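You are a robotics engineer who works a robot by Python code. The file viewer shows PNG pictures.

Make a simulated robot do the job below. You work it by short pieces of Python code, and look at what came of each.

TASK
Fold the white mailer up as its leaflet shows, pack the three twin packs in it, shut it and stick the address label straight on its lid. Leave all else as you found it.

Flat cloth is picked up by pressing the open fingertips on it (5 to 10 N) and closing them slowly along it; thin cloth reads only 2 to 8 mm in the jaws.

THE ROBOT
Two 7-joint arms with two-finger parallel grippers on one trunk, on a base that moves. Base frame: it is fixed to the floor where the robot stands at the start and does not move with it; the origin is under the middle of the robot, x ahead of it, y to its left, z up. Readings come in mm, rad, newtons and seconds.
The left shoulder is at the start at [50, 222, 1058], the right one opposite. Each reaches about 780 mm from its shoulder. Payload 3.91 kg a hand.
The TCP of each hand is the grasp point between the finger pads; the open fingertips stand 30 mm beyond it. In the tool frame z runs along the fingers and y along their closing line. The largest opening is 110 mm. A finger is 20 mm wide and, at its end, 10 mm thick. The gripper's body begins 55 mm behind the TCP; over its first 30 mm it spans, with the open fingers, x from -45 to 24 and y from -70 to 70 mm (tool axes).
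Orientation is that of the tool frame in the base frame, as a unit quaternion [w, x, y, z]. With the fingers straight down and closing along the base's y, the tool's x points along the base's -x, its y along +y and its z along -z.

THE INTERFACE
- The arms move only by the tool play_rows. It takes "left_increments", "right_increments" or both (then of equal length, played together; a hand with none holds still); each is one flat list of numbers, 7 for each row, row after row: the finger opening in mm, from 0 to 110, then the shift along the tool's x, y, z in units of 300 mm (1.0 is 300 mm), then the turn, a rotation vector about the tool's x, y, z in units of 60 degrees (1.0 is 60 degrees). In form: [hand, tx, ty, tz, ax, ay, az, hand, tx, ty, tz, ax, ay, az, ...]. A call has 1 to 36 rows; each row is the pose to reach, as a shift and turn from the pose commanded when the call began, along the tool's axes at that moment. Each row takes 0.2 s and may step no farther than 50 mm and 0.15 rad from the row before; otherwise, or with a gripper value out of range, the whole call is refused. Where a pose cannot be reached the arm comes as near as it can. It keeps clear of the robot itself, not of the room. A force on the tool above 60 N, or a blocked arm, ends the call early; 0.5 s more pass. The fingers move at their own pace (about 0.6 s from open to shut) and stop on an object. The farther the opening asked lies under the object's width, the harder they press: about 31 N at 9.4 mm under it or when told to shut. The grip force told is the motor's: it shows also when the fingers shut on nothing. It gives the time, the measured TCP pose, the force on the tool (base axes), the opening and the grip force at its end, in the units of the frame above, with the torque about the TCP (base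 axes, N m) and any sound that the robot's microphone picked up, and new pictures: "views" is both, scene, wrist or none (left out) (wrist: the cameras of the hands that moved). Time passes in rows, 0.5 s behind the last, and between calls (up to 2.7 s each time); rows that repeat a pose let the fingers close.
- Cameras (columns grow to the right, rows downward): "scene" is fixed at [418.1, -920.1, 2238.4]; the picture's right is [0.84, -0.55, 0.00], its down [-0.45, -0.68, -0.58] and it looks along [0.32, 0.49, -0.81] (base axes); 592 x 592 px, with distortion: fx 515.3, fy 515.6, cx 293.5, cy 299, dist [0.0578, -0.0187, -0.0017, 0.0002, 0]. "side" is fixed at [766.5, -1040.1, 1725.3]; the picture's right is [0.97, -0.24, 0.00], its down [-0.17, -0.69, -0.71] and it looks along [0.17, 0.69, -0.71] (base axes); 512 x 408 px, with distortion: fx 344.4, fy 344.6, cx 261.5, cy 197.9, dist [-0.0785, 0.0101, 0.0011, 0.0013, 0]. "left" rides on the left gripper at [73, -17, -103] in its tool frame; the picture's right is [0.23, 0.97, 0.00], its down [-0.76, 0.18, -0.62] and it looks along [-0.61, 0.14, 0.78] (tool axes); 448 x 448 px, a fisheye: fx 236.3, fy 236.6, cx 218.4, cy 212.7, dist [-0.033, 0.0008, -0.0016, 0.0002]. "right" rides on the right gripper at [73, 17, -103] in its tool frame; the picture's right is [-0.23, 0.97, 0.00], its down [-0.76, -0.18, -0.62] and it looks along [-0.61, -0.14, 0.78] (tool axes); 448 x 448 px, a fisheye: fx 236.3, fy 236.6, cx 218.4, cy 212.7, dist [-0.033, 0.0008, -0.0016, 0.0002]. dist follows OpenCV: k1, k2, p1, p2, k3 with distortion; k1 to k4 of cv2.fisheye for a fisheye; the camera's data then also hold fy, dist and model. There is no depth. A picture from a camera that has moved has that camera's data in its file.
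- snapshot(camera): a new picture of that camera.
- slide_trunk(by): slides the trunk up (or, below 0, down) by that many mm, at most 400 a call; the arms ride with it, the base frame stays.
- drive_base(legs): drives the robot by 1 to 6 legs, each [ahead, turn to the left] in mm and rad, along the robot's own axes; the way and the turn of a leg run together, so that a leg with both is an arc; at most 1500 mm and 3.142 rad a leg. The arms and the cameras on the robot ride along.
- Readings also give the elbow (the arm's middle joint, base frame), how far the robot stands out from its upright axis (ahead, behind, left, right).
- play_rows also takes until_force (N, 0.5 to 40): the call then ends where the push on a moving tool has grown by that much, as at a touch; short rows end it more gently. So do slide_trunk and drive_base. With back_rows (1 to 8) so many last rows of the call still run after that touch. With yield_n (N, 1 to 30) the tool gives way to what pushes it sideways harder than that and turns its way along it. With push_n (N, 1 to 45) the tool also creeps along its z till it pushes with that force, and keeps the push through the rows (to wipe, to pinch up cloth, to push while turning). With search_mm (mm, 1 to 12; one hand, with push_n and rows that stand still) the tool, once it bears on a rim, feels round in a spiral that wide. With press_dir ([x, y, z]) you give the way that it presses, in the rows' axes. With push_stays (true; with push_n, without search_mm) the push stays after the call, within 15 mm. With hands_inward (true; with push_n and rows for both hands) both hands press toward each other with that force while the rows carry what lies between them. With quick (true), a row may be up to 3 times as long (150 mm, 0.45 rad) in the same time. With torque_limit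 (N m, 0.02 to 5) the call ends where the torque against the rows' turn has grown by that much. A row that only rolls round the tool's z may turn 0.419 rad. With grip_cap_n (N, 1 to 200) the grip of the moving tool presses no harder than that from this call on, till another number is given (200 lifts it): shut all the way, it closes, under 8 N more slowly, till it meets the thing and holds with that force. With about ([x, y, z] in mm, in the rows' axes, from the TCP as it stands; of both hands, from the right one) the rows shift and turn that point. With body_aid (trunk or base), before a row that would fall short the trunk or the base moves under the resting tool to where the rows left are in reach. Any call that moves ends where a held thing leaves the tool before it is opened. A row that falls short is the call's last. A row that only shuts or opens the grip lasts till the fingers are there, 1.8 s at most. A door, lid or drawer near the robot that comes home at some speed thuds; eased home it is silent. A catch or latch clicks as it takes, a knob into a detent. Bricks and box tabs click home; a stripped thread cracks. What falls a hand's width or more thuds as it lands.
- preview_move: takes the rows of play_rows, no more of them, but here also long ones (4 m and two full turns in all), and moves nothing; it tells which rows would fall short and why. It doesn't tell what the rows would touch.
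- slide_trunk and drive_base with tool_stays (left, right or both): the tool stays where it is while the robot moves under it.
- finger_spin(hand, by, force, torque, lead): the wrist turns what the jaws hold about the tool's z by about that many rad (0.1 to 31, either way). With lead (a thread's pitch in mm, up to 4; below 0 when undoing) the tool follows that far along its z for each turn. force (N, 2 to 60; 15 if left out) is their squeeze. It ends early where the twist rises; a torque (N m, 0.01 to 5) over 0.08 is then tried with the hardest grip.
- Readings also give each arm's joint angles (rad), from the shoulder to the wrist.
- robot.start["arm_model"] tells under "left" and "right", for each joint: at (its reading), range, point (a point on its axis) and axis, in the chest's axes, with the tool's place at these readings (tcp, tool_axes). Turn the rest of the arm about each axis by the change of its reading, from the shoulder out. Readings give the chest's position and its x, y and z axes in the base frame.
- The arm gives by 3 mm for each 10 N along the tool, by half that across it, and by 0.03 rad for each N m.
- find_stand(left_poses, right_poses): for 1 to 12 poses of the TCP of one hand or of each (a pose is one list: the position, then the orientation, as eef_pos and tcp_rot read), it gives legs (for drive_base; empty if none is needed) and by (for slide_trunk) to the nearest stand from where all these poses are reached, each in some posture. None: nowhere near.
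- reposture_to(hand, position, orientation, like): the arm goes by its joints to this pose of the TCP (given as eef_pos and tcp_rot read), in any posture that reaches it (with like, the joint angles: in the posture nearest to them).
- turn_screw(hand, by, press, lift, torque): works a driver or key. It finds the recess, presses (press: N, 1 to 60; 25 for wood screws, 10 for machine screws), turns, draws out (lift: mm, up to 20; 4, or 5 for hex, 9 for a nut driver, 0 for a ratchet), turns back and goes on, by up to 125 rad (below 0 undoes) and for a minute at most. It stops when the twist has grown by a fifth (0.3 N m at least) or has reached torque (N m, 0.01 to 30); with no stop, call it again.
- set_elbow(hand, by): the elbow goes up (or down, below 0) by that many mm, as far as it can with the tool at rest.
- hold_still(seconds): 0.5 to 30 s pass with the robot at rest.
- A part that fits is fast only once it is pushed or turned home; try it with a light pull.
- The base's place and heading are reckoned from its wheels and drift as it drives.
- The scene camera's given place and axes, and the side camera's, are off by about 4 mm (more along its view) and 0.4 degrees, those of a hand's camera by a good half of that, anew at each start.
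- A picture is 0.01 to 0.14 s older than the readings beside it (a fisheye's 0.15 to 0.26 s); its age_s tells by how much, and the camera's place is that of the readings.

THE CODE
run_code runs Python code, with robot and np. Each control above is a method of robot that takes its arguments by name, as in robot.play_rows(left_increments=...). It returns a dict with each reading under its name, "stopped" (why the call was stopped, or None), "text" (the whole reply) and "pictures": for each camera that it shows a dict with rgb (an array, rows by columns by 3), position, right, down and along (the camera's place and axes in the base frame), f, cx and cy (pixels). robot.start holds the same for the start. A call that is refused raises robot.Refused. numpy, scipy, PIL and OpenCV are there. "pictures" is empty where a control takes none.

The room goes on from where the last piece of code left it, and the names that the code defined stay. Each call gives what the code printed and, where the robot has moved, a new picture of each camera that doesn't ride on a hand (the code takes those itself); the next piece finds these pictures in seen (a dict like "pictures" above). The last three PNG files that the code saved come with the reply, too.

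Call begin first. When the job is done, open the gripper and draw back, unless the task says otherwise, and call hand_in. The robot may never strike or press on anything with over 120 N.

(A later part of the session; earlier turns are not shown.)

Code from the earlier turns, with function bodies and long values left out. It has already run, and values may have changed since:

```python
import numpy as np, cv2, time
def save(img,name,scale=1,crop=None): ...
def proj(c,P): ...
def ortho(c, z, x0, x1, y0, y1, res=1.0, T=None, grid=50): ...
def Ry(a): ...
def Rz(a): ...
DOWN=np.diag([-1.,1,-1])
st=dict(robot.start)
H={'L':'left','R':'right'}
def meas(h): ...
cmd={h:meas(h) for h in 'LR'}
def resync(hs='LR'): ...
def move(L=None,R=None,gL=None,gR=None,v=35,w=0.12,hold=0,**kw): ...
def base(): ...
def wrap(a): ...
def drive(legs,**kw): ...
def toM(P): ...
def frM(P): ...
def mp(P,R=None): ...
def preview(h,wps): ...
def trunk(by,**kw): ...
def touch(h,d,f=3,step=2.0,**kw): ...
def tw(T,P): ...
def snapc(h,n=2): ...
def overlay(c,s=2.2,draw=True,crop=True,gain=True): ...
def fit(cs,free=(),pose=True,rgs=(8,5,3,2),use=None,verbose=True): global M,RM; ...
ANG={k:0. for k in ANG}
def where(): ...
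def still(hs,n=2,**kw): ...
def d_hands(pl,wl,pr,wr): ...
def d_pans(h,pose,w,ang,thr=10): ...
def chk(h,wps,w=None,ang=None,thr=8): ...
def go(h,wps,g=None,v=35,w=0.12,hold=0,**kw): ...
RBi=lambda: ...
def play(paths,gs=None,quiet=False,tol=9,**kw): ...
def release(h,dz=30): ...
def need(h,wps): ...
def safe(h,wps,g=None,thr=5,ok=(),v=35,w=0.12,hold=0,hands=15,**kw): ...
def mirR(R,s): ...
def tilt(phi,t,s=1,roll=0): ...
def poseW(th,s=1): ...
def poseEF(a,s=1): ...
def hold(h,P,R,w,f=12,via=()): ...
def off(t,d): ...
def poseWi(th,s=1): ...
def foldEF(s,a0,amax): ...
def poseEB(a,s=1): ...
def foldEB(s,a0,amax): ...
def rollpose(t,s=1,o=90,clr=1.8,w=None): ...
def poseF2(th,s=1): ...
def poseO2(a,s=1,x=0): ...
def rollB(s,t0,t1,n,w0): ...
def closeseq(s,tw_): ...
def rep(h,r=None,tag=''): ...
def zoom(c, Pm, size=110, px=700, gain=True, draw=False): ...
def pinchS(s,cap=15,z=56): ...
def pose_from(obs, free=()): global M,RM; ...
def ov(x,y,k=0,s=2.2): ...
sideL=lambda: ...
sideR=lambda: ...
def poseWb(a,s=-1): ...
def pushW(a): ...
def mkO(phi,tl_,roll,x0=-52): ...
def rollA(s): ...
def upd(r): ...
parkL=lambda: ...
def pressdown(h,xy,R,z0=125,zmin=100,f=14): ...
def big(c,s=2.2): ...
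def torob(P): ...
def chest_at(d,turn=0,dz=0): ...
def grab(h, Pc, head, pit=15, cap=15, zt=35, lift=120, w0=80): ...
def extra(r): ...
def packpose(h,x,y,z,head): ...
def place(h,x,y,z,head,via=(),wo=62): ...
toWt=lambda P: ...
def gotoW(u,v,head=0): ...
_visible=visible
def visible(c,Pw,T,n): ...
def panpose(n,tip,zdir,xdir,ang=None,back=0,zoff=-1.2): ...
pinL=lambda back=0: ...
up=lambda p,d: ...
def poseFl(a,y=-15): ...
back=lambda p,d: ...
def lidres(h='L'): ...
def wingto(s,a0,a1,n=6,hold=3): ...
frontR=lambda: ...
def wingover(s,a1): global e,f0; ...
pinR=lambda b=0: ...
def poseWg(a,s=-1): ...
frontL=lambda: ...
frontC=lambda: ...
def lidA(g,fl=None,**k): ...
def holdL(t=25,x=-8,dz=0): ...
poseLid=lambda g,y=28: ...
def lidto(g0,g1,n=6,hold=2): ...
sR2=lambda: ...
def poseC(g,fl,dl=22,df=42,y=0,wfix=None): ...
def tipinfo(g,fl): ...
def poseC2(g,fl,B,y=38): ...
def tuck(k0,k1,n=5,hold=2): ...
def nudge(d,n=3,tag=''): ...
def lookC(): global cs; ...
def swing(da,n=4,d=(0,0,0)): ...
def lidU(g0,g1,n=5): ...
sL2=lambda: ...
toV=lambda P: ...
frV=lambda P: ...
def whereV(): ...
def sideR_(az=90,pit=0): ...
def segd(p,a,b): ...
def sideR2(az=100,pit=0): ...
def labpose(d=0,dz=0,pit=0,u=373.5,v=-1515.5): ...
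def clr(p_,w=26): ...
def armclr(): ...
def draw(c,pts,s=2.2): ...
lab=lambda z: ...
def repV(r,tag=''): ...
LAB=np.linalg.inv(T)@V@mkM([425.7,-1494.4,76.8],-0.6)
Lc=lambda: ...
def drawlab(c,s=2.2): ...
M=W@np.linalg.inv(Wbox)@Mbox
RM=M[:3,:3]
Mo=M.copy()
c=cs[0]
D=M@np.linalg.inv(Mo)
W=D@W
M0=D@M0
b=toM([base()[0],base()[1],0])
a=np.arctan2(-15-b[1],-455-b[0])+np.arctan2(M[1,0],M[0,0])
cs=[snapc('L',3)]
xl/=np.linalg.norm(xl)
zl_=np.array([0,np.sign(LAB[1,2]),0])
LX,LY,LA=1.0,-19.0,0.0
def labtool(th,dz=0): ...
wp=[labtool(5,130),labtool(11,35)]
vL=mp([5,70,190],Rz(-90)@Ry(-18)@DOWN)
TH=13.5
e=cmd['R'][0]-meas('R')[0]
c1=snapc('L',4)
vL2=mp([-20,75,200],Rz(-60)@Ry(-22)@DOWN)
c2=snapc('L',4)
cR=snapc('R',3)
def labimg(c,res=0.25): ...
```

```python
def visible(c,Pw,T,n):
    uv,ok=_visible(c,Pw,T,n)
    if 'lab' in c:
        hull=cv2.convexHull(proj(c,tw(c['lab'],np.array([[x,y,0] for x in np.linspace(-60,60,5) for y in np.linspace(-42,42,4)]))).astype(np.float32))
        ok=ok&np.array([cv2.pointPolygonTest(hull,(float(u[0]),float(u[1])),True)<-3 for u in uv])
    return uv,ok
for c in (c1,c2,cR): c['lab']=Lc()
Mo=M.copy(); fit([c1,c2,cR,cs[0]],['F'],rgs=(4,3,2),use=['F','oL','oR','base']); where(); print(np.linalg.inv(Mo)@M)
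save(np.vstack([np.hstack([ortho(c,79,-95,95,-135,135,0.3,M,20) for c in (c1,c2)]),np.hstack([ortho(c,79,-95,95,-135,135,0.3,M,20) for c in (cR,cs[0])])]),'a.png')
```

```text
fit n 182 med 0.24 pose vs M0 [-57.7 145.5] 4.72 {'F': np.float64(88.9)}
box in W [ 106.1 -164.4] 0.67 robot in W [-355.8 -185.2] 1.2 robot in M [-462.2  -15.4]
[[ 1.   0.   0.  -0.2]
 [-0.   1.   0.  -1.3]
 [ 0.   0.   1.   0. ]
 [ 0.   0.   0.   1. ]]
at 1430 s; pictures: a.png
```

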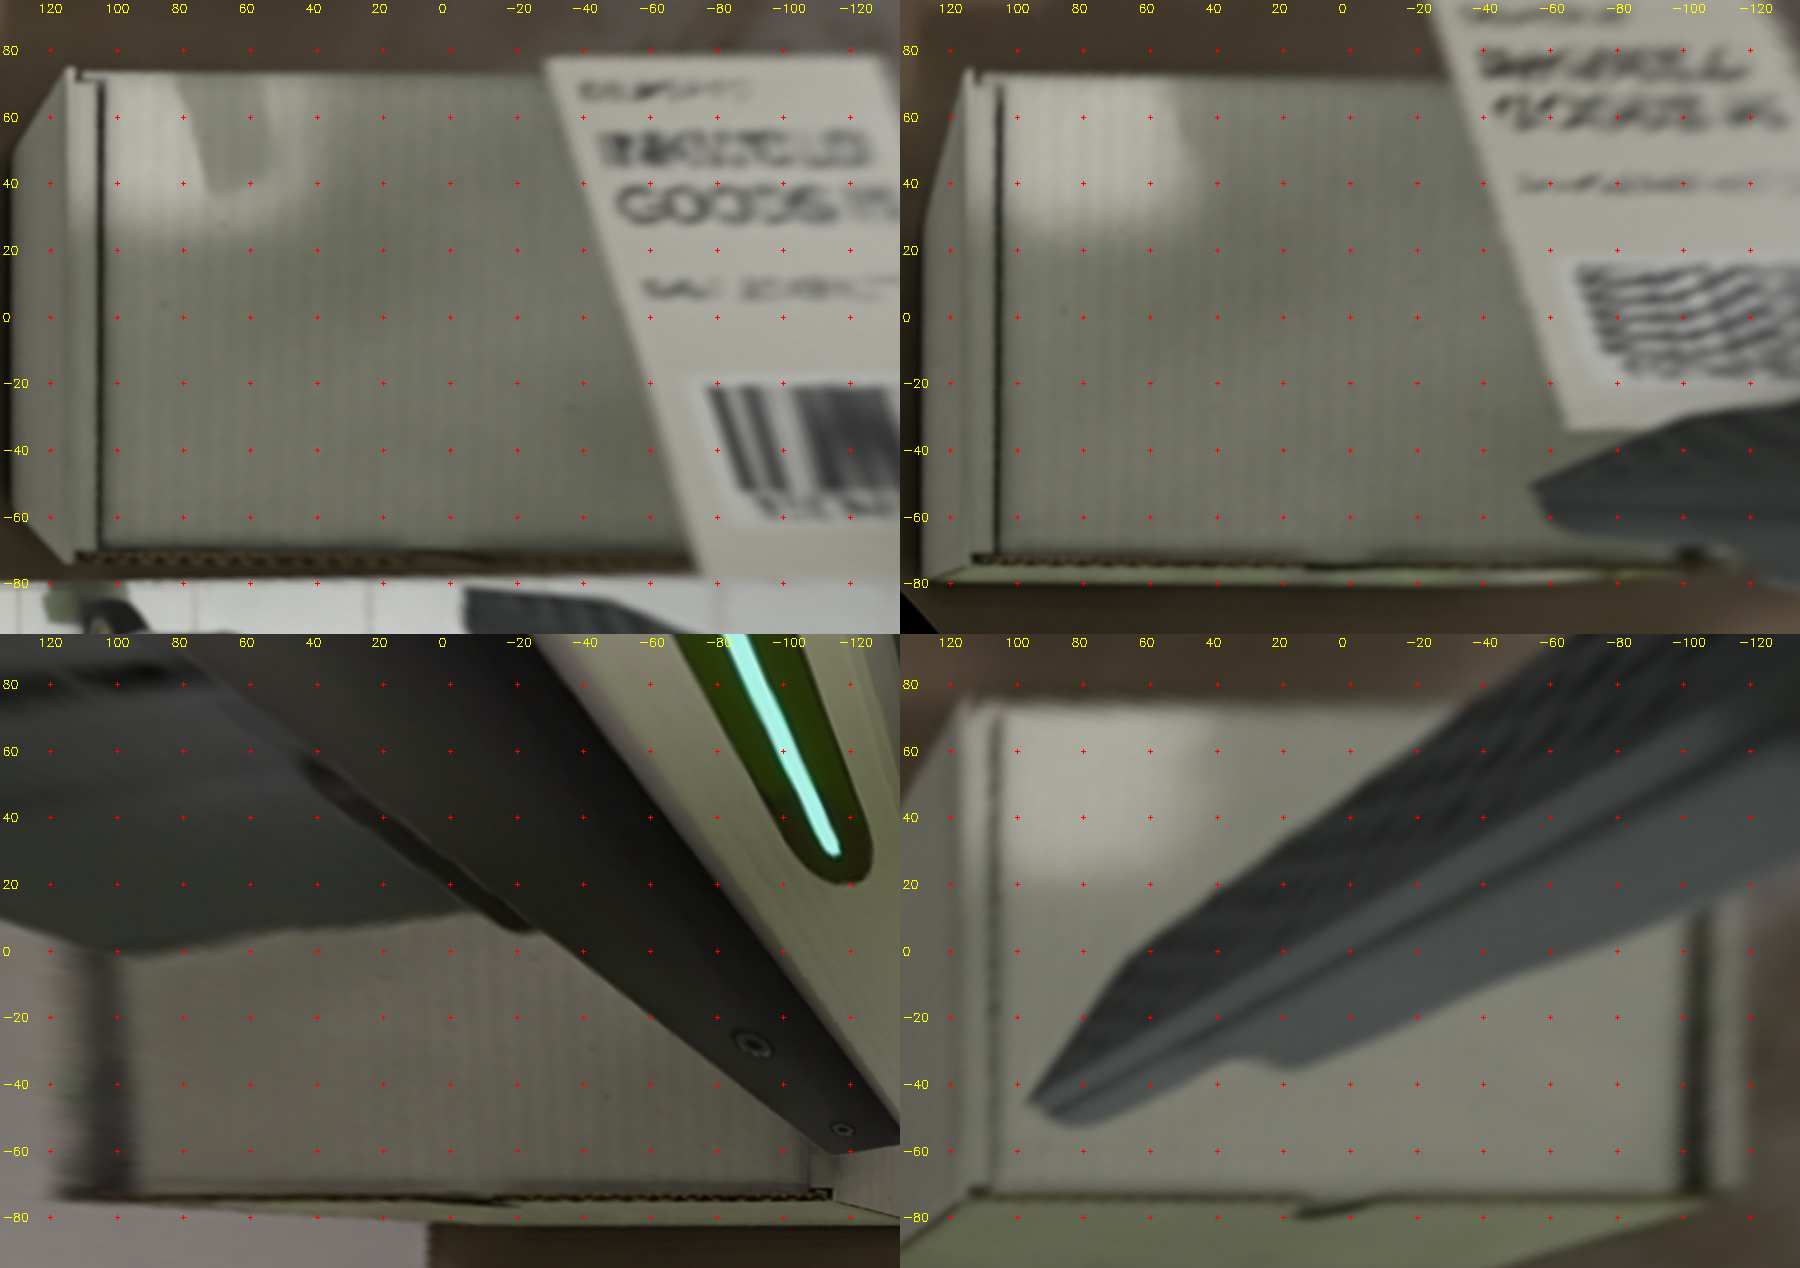

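```python
LY=-19.7; LX=1.0
safe('L',[mp([0,70,190],Rz(-25)@Ry(-20)@DOWN)],g=0,thr=10,hold=2)
safe('R',[(labtool(TH,30)[0]+e,labtool(TH)[1])],thr=2,v=6,hold=2); e=cmd['R'][0]-meas('R')[0]
f0=np.array(st['right_contact_force'])@RM
def labrep(tag=''):
    T=np.linalg.inv(M)@Lc(); print(tag,'far corners',tw(T,np.array([[56.7,38.3,0],[56.7,-38.3,0]])).tolist(),'yaw',round(np.degrees(np.arctan2(T[1,0],T[0,0])),2),'F',np.array(st['right_contact_force'])@RM-f0)
for dz in (8,3):
    p_=labtool(TH,dz); r=go('R',[(p_[0]+e,p_[1])],v=3,hold=3,quiet=True,until_force=2.5); labrep(str(dz)); print(r['stopped'])
    if r['stopped']: break
c1=snapc('L',4); cR=snapc('R',3)
save(np.vstack([overlay(c1),overlay(cR)]),'a.png')
```

```text
8 far corners [[55.35887218274786, 18.131767006847596, 86.4346960208122], [55.68401538855407, -58.46722902655183, 86.65398708532291]] yaw 0.2 F [ 0.5  0.1 -0.3]
None
3 far corners [[55.83492629397551, 19.662574794645693, 81.9346960208122], [56.16006949978173, -56.93642123875373, 82.15398708532291]] yaw 0.2 F [ 1.4  0.1 -1.3]
None
at 1436 s; pictures: scene, side, a.png
```

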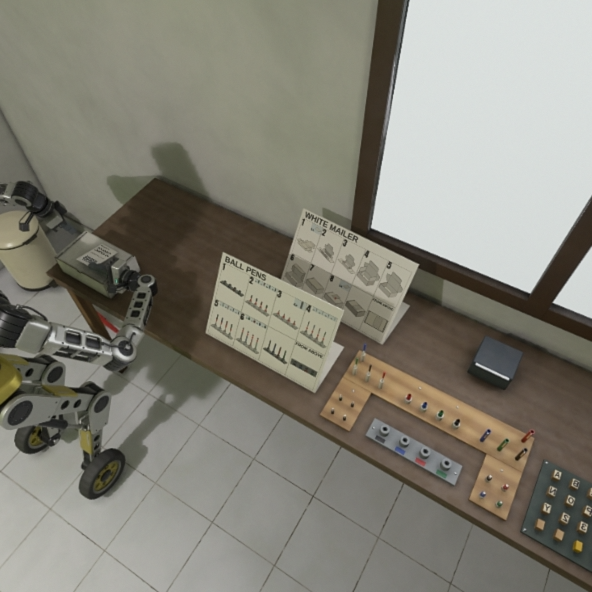

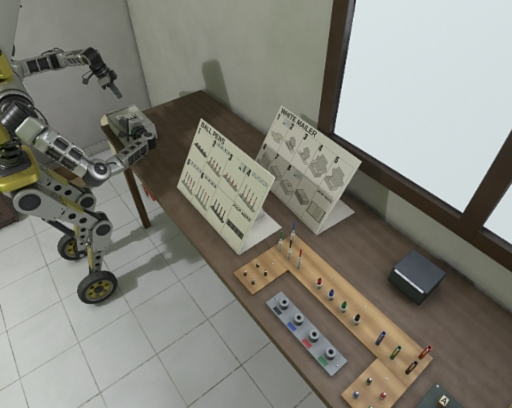

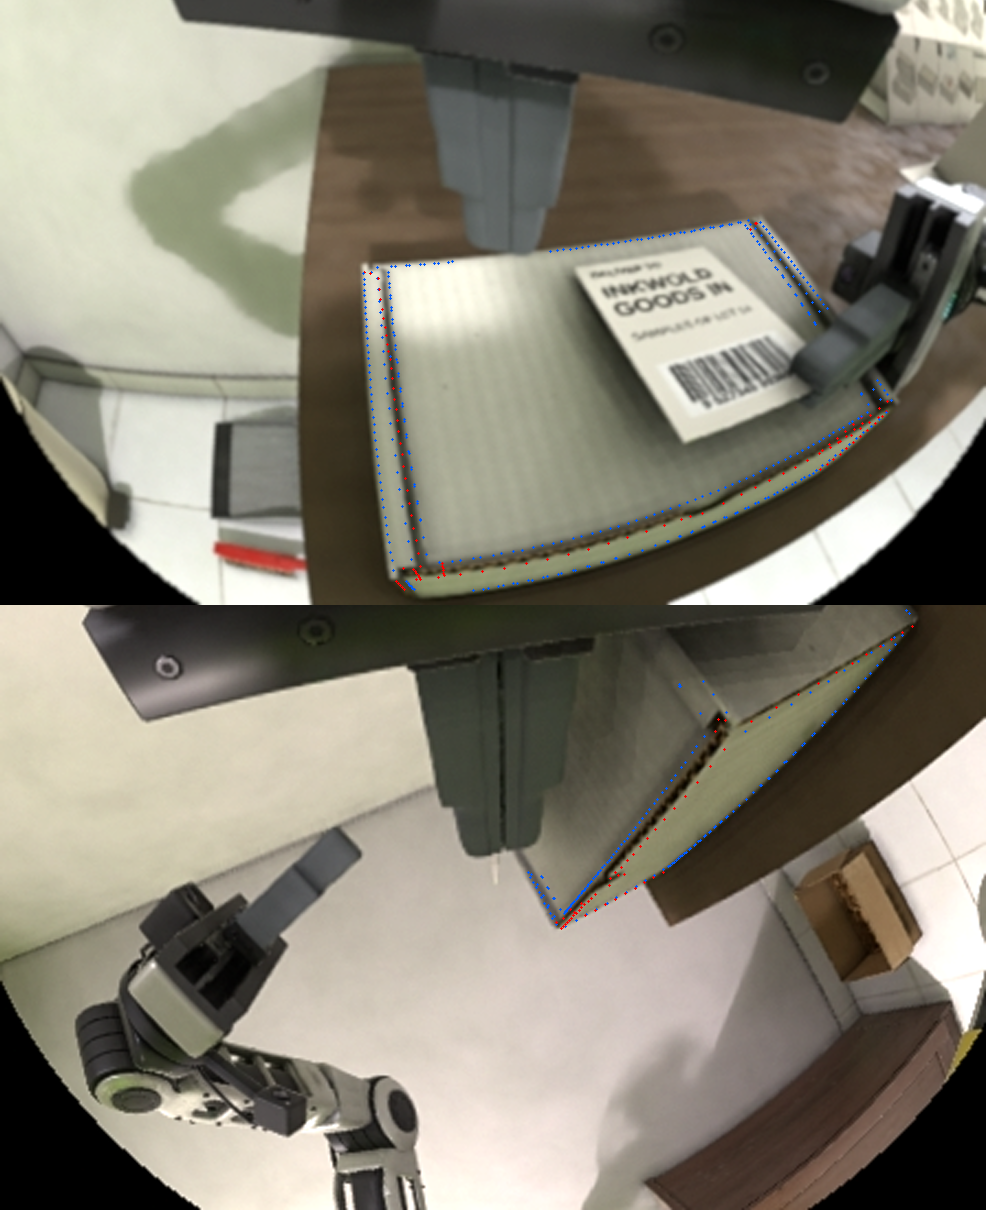

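```python
p_=labtool(TH,-0.2); r=go('R',[(p_[0]+e+RM@np.array([2.2,-0.6,0]),p_[1])],v=1.5,hold=3,quiet=True,until_force=2.5); labrep(); print(r['stopped'])
T=np.linalg.inv(M)@Lc(); fe=tw(T,np.array([56.0,0,0])); print(fe)
Rl=Ry(-20)@DOWN
def pinpose(dz): return mp(np.array([fe[0]-5,fe[1]+2,80.2+dz])-Rl@np.array([10.,0,30]),Rl)
print(d_hands(pinpose(0),0,cmd['R'],8))
safe('L',[pinpose(50),pinpose(25)],thr=5,v=15,hold=2); eL=cmd['L'][0]-meas('L')[0]
go('L',[(pinpose(6)[0]+eL,pinpose(0)[1])],v=5,hold=3,quiet=True); print('edge',toM(meas('L')[0]+meas('L')[1]@np.array([10.,0,30])))
c1=snapc('L',4); save(overlay(c1),'a.png'); save(ortho(c1,79.5,0,95,-80,50,0.15,M,10),'b.png')
```

```text
far corners [[58.83428516145875, 17.98512244538226, 78.63469602081213], [59.159428367264965, -58.613873588017164, 78.85398708532284]] yaw 0.2 F [ 0.8 -0.6  0.4]
None
[ 58.3 -20.3  78.9]
49.24835146606386
edge [ 53.7 -18.1  86.8]
at 1442 s; pictures: scene, side, a.png, b.png
```

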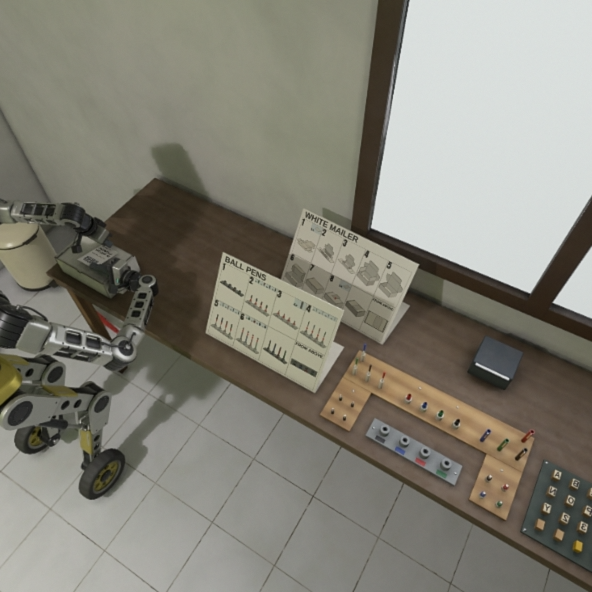

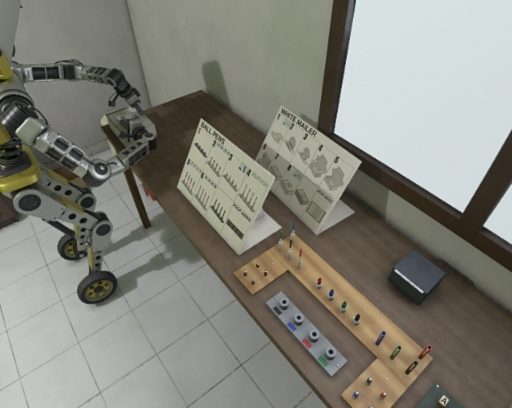

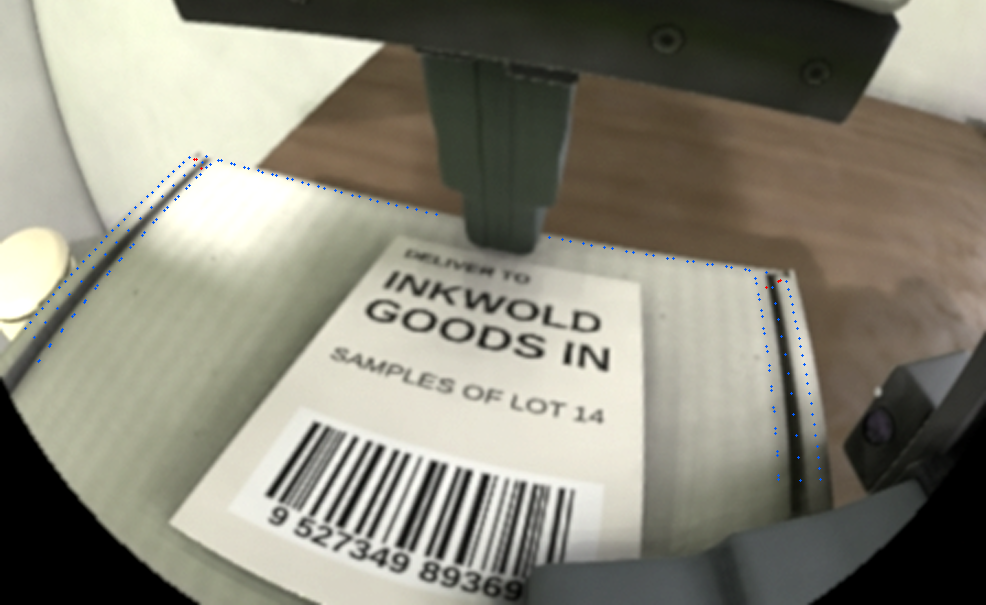

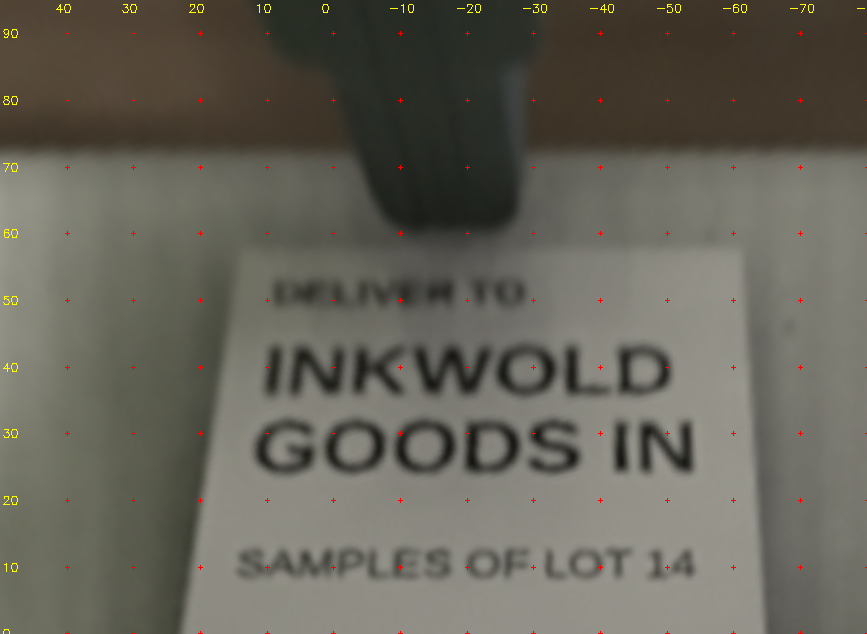

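```python
go('L',[(cmd['L'][0]+RM@np.array([-2.,0,-1]),cmd['L'][1])],v=2,hold=1,quiet=True)
r=touch('L',[0,0,-10],f=2.0,step=0.6,quiet=True); print('L edge',toM(meas('L')[0]+meas('L')[1]@np.array([10.,0,30])),bool(r['stopped']),np.array(st['left_contact_force'])@RM); labrep()
assert r['stopped']
dn=cmd['L'][1].T@np.array([0,0,-1.])
r=still('L',4,push_n=4,push_stays=True,press_dir=[float(x) for x in dn],quiet=True); print('L edge',toM(meas('L')[0]+meas('L')[1]@np.array([10.,0,30])),np.array(st['left_contact_force'])@RM,extra(r)); labrep()
r=play({'R':[cmd['R']]*5},{'R':6},quiet=True); rep('R',r,'open'); c1=snapc('L',3)
r=move(R=(cmd['R'][0]+RM@np.array([-12,-1.5,1.5]),None),v=3,hold=1,quiet=True); rep('R',r)
r=move(R=(cmd['R'][0]+RM@np.array([-20,-6,3]),None),v=4,hold=3,quiet=True); rep('R',r); print('L edge',toM(meas('L')[0]+meas('L')[1]@np.array([10.,0,30])),np.array(st['left_contact_force'])@RM)
c2=snapc('L',3); cR=snapc('R',3)
save(np.vstack([overlay(c1),overlay(c2),overlay(cR)]),'a.png')
```

```text
L edge [ 52.4 -18.7  80.2] True [ 0.6 -1.1  0.8]
 far corners [[58.649780871110224, 17.890195107940784, 78.66195841043833], [58.99116347264352, -58.70896668216506, 78.77091240327948]] yaw 0.24 F [-0.7 -0.8 -0.9]
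L edge [ 52.5 -18.9  79.9] [-0.1 -0.1  4. ] 
 far corners [[58.649780871110224, 17.890195107940784, 78.66195841043833], [58.99116347264352, -58.70896668216506, 78.77091240327948]] yaw 0.24 F [ 0.4 -1.  -1. ]
open pos [-42.4 -72.6 102.9] w 6.2 gf 0.0 F [ 0.5  0.9 -0.5] 
 pos [-54.4 -73.9 104.7] w 6.2 gf 0.4 F [-0.2 -0.2 -0.2] 
 pos [-74.5 -79.9 107.1] w 6.2 gf 0.0 F [ 0.4 -0.7  0. ] 
L edge [ 51.9 -18.   78.9] [ 0.2 -0.5  3.2]
at 1451 s; pictures: scene, side, a.png
```

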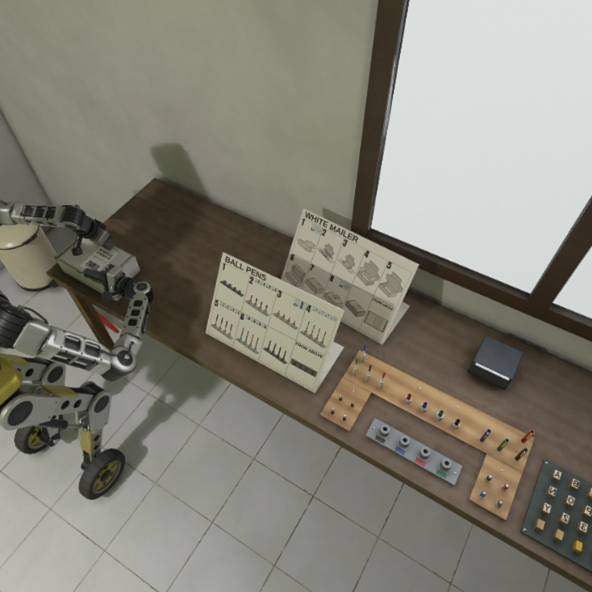

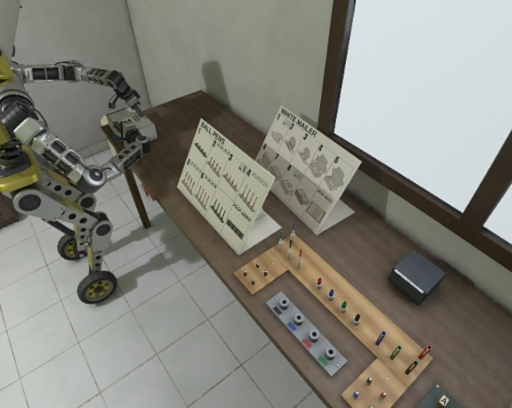

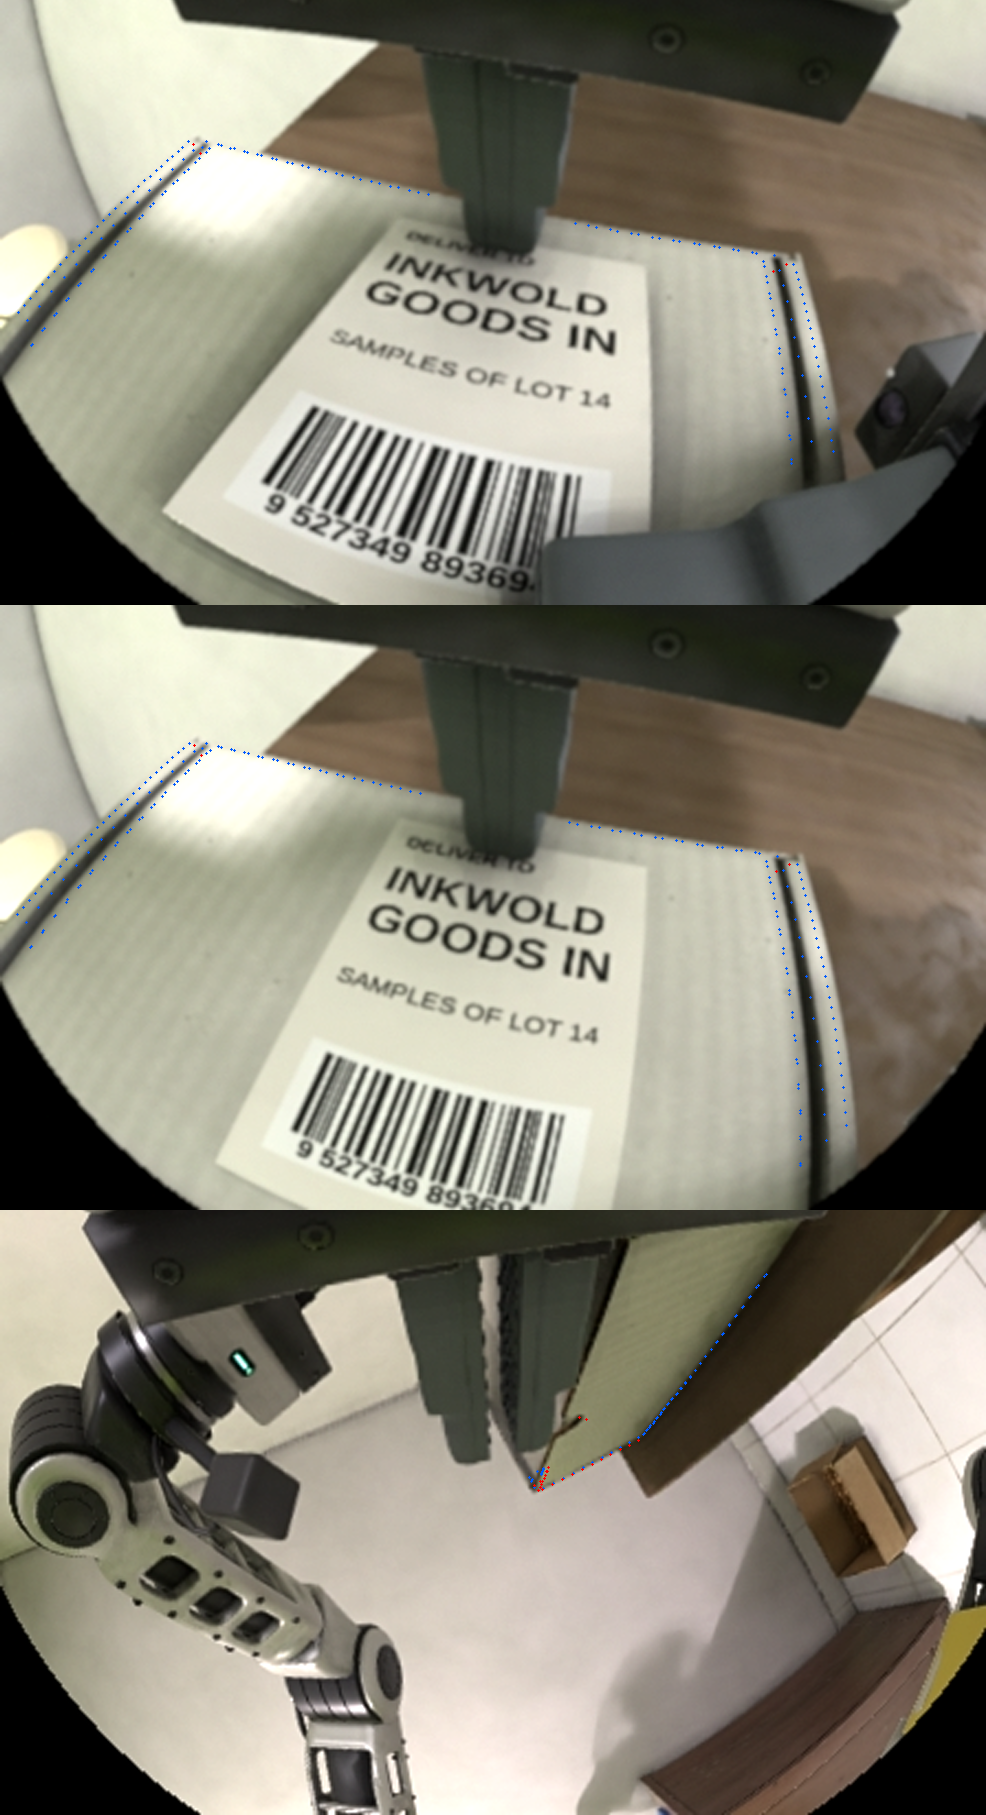

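```python
import inspect
where()
```

```text
box in W [ 106.1 -164.4] 0.67 robot in W [-355.8 -185.2] 1.2 robot in M [-462.2  -15.4]
at 1451 s; pictures: none, as the robot has not moved
```

```python
P=toM(cmd['R'][0]); print(P, RM.T@cmd['R'][1])
r=safe('R',[(frM(P+[-10,-60,20]),cmd['R'][1]),(frM(P+[-10,-130,90]),cmd['R'][1])],v=20,ok=('lid',))
print(r['stopped'],toM(meas('R')[0]),st['right_contact_force'],st['left_contact_force'])
c=snapc('R'); save(c['rgb'],'a.png',2)
c=snapc('L'); save(c['rgb'],'b.png',2)
```

```text
[-72.9 -80.3 107.4] [[-1.   0.2 -0.2]
 [-0.2 -0.   1. ]
 [ 0.2  1.   0. ]]
None [ -83.2 -211.3  198. ] [0.0, -0.2, 0.1] [0.5, 0.6, 3.3]
at 1453 s; pictures: scene, side, a.png, b.png
```

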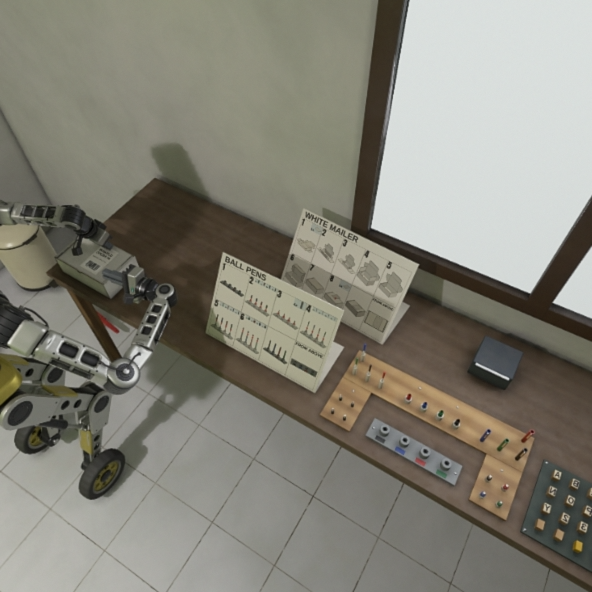

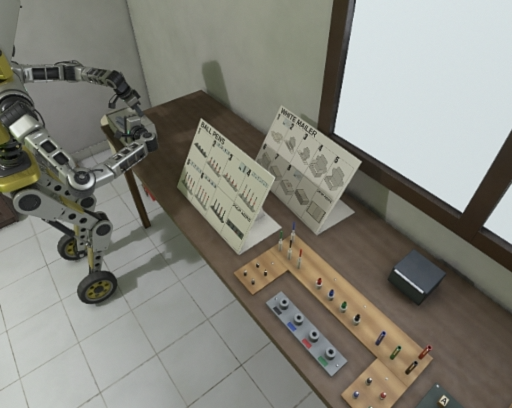

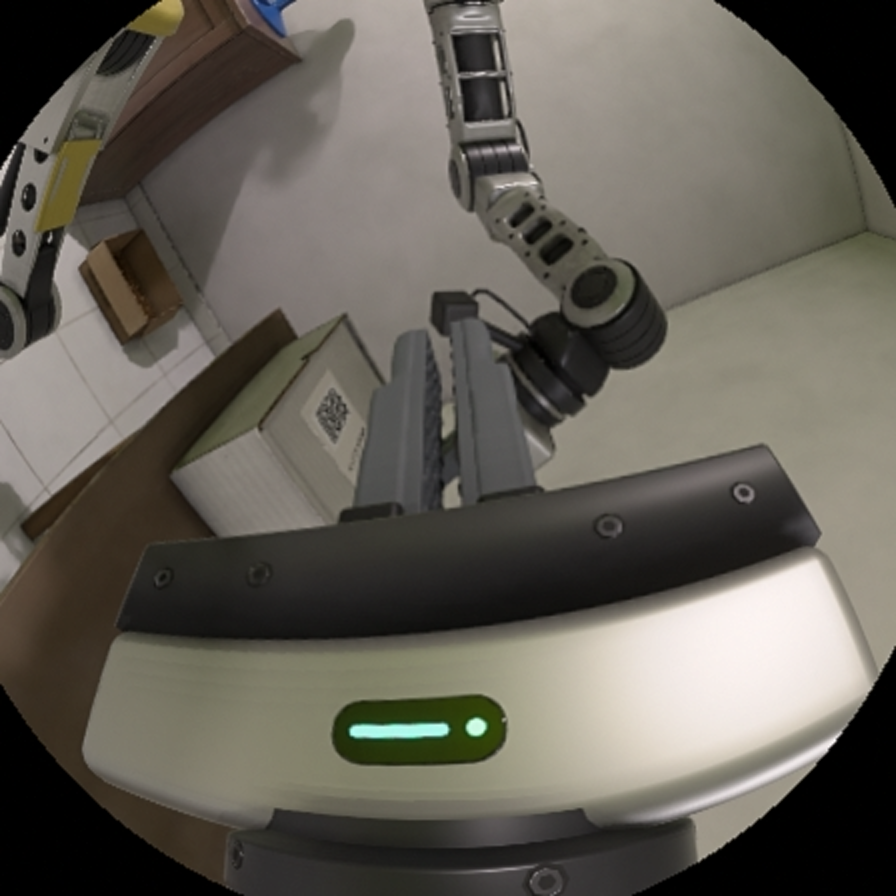

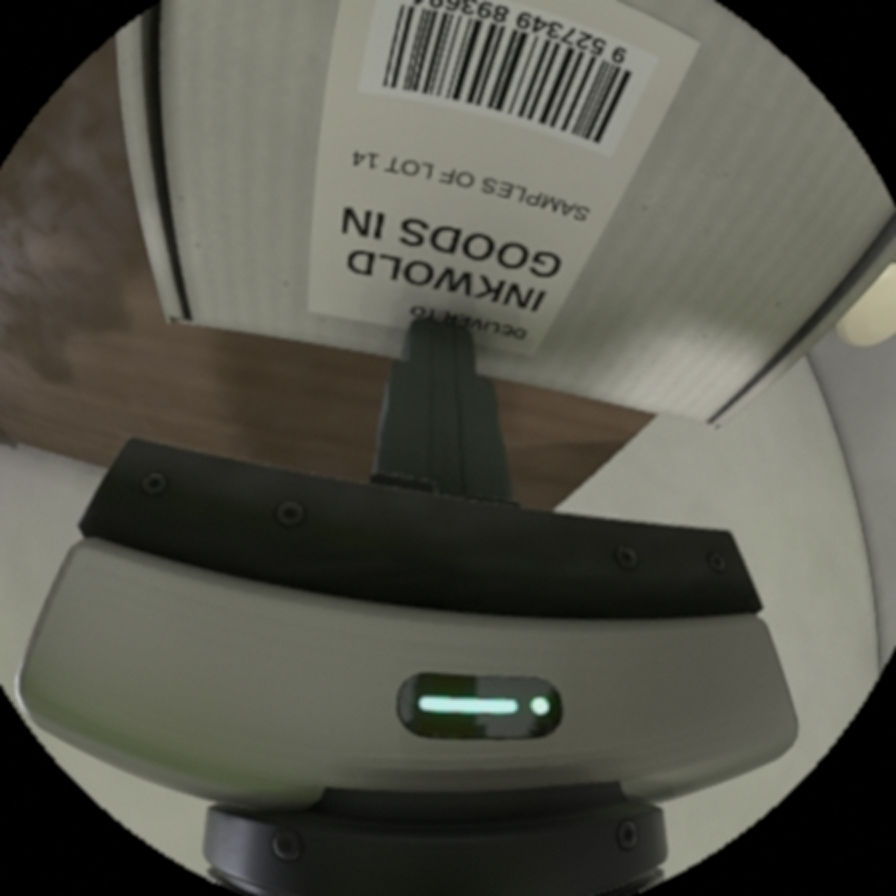

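```python
resync('L')
r=still('L',8,push_n=10,press_dir=list(cmd['L'][1].T@np.array([0,0,-1.])),quiet=True); print(toM(meas('L')[0]),st['left_contact_force'],extra(r))
resync('L'); release('L',30)
print(toM(meas('L')[0]),st['left_contact_force'])
safe('L',[mp([2,-20,150],DOWN)],g=0,ok=('lid',),hold=2)
c=snapc('L'); save(c['rgb'],'b.png',2)
save(ortho(c,78,-100,100,-140,140,0.3,M,25),'a.png')
```

```text
[ 51.  -17.9 110.3] [0.1, 1.1, 9.4] 
[ 51.  -18.6 133.8] [0.1, -1.1, -0.6]
at 1457 s; pictures: scene, side, b.png, a.png
```

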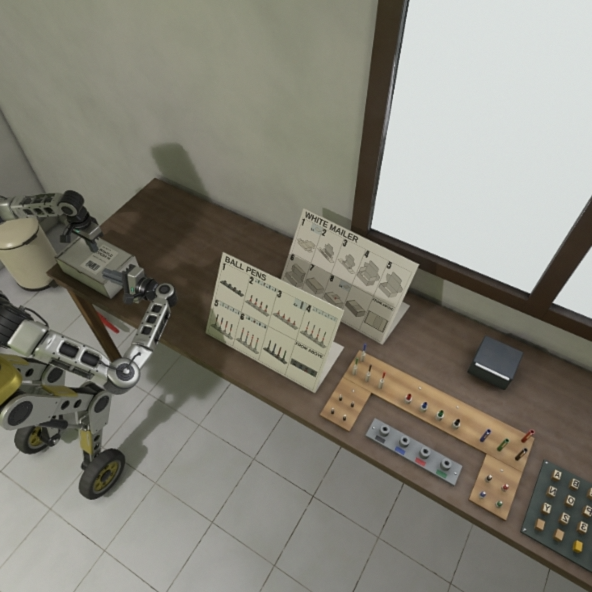

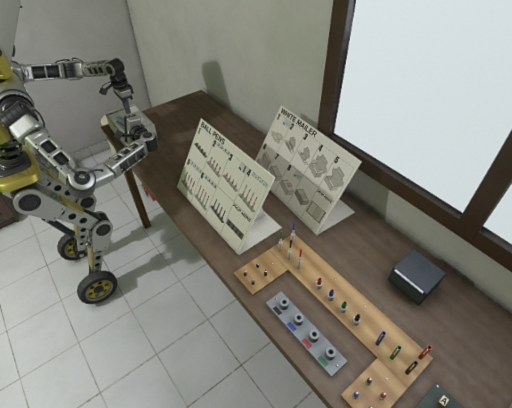

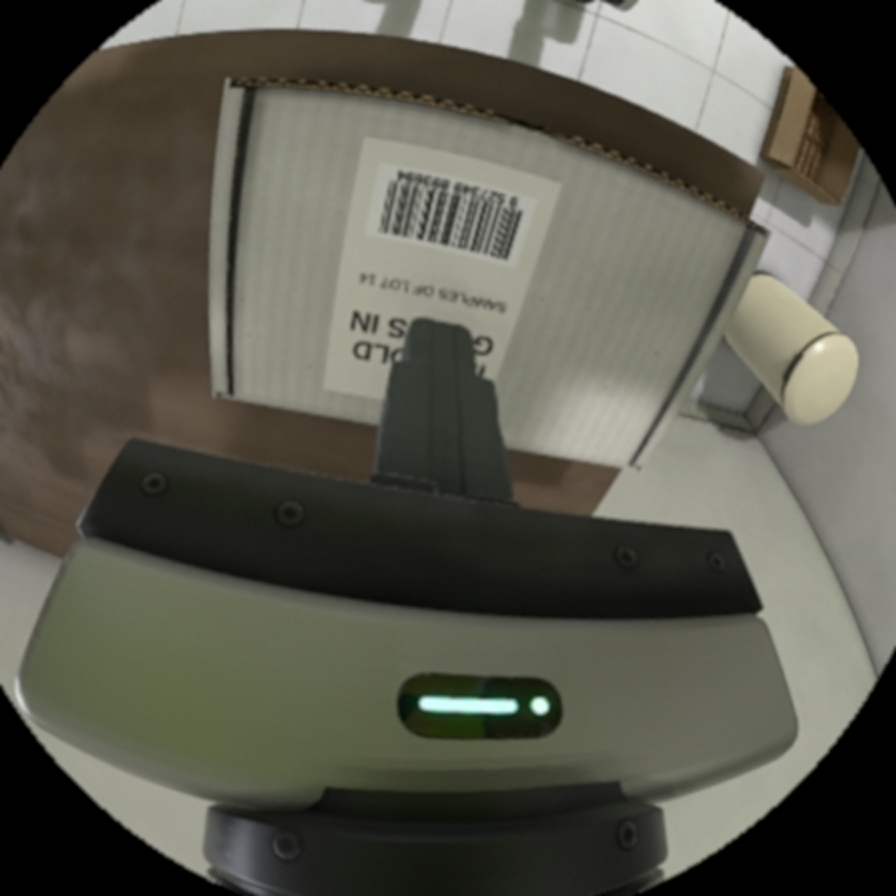

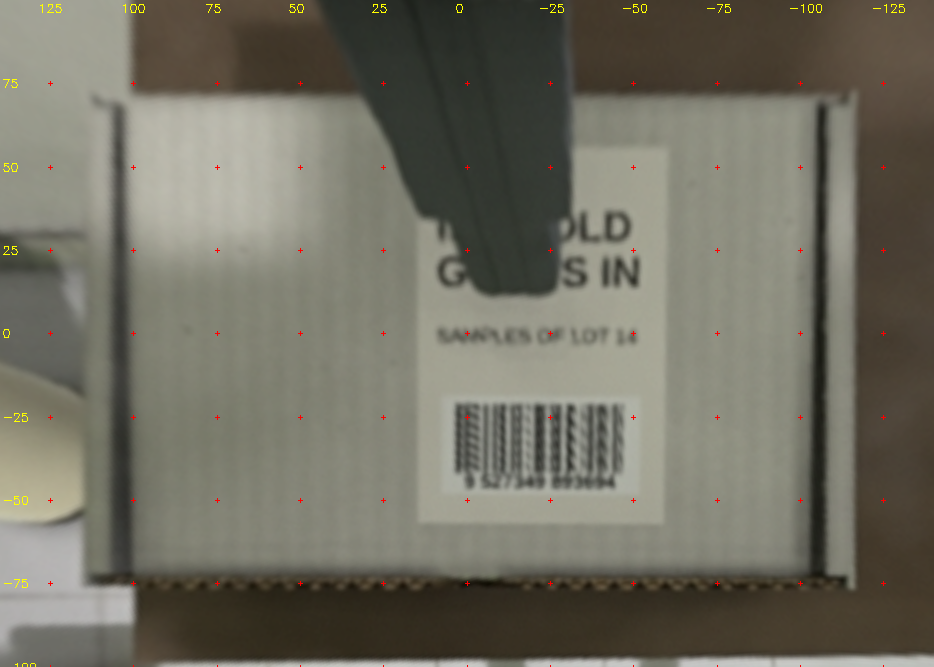

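```python
def presslabel(h,xy,f=10,R=DOWN):
    safe(h,[mp([xy[0],xy[1],128],R)],g=0,thr=6,hold=2,ok=('lid',)); e=cmd[h][0]-meas(h)[0]
    move(**{h:(frM([xy[0],xy[1],115])+e,None)},v=10,quiet=True,hold=1)
    r=touch(h,[0,0,-15],f=2,step=1.0,quiet=True); print(xy,'touch',toM(meas(h)[0]),r['stopped'])
    resync(h)
    r=still(h,10,push_n=f,quiet=True); print('   pushed',toM(meas(h)[0]),st[H[h]+'_contact_force'],extra(r))
    resync(h); move(**{h:(cmd[h][0]+[0,0,22],None)},v=10,quiet=True,hold=1,tol=16); resync(h)
presslabel('L',[1,-21],12)
c=snapc('L'); save(ortho(c,78,-100,100,-140,140,0.3,M,25),'a.png')
```

```text
[1, -21] touch [  1.5 -20.7 107.6] stopped in row 11 (left hand): the force on the tool changed by as much as was asked; the commanded pose now lies on the row's line, as far along as the tool got
   pushed [  1.4 -20.8 107.2] [-1.8, 2.8, 10.3]
at 1464 s; pictures: scene, side, a.png
```

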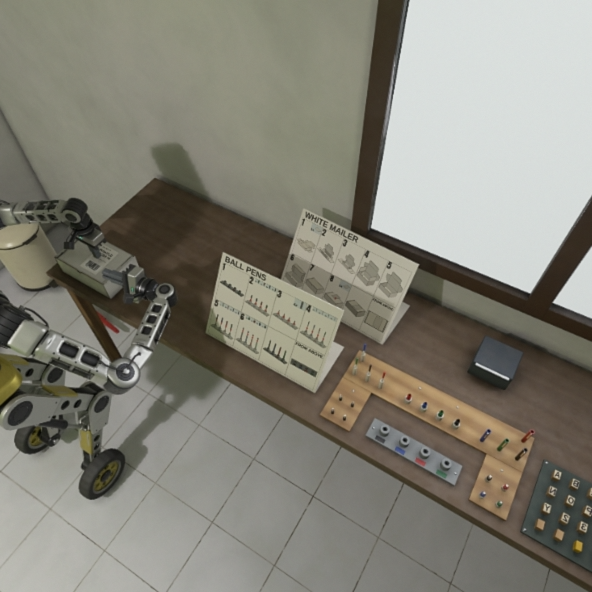

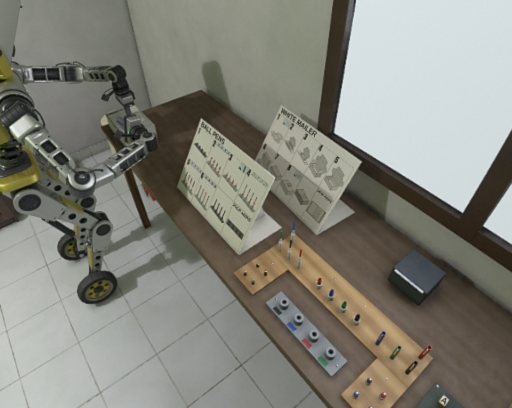

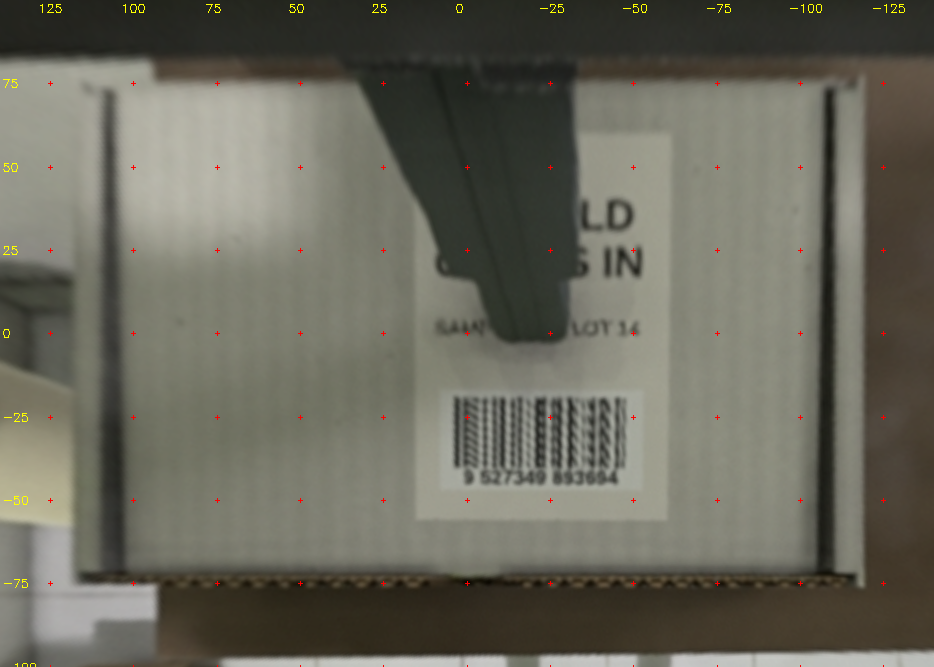

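```python
for xy in ([44,3],[44,-45],[1,-45],[-42,-45],[-42,-21],[-42,3],[1,3]):
    presslabel('L',xy,11)
safe('L',[mp([2,-20,165],DOWN)],g=0,ok=('lid',),hold=2)
c=snapc('L'); save(c['rgb'],'b.png',2); save(ortho(c,78,-100,100,-140,140,0.3,M,25),'a.png')
```

```text
[44, 3] touch [ 42.9   3.2 107.9] stopped in row 11 (left hand): the force on the tool changed by as much as was asked; the commanded pose now lies on the row's line, as far along as the tool got
   pushed [ 42.8   3.2 107.5] [-1.3, 1.2, 9.6] 
[44, -45] touch [ 44.6 -45.6 107.8] stopped in row 9 (left hand): the force on the tool changed by as much as was asked; the commanded pose now lies on the row's line, as far along as the tool got
   pushed [ 44.4 -45.6 107.3] [-2.3, 1.6, 10.8] 
[1, -45] touch [ -0.2 -47.3 107.2] stopped in row 10 (left hand): the force on the tool changed by as much as was asked; the commanded pose now lies on the row's line, as far along as the tool got
   pushed [ -0.4 -47.4 106.8] [-2.5, 1.1, 10.6] 
[-42, -45] touch [-42.5 -44.7 105.6] stopped in row 13 (left hand): the force on the tool changed by as much as was asked; the commanded pose now lies on the row's line, as far along as the tool got
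   pushed [-42.6 -44.8 105.1] [-2.0, 1.0, 9.5] 
[-42, -21] touch [-41.8 -20.1 104.9] stopped in row 12 (left hand): the force on the tool changed by as much as was asked; the commanded pose now lies on the row's line, as far along as the tool got
   pushed [-41.9 -20.4 104.4] [-2.2, 1.7, 12.4] 
[-42, 3] touch [-41.    3.1 106.5] stopped in row 12 (left hand): the force on the tool changed by as much as was asked; the commanded pose now lies on the row's line, as far along as the tool got
   pushed [-41.1   3.1 106. ] [-2.0, 1.2, 10.7] 
[1, 3] touch [  1.5   3.8 106.4] stopped in row 10 (left hand): the force on the tool changed by as much as was asked; the commanded pose now lies on the row's line, as far along as the tool got
   pushed [  1.4   3.7 106. ] [-2.0, 1.1, 11.1]
at 1518 s; pictures: scene, side, b.png, a.png
```

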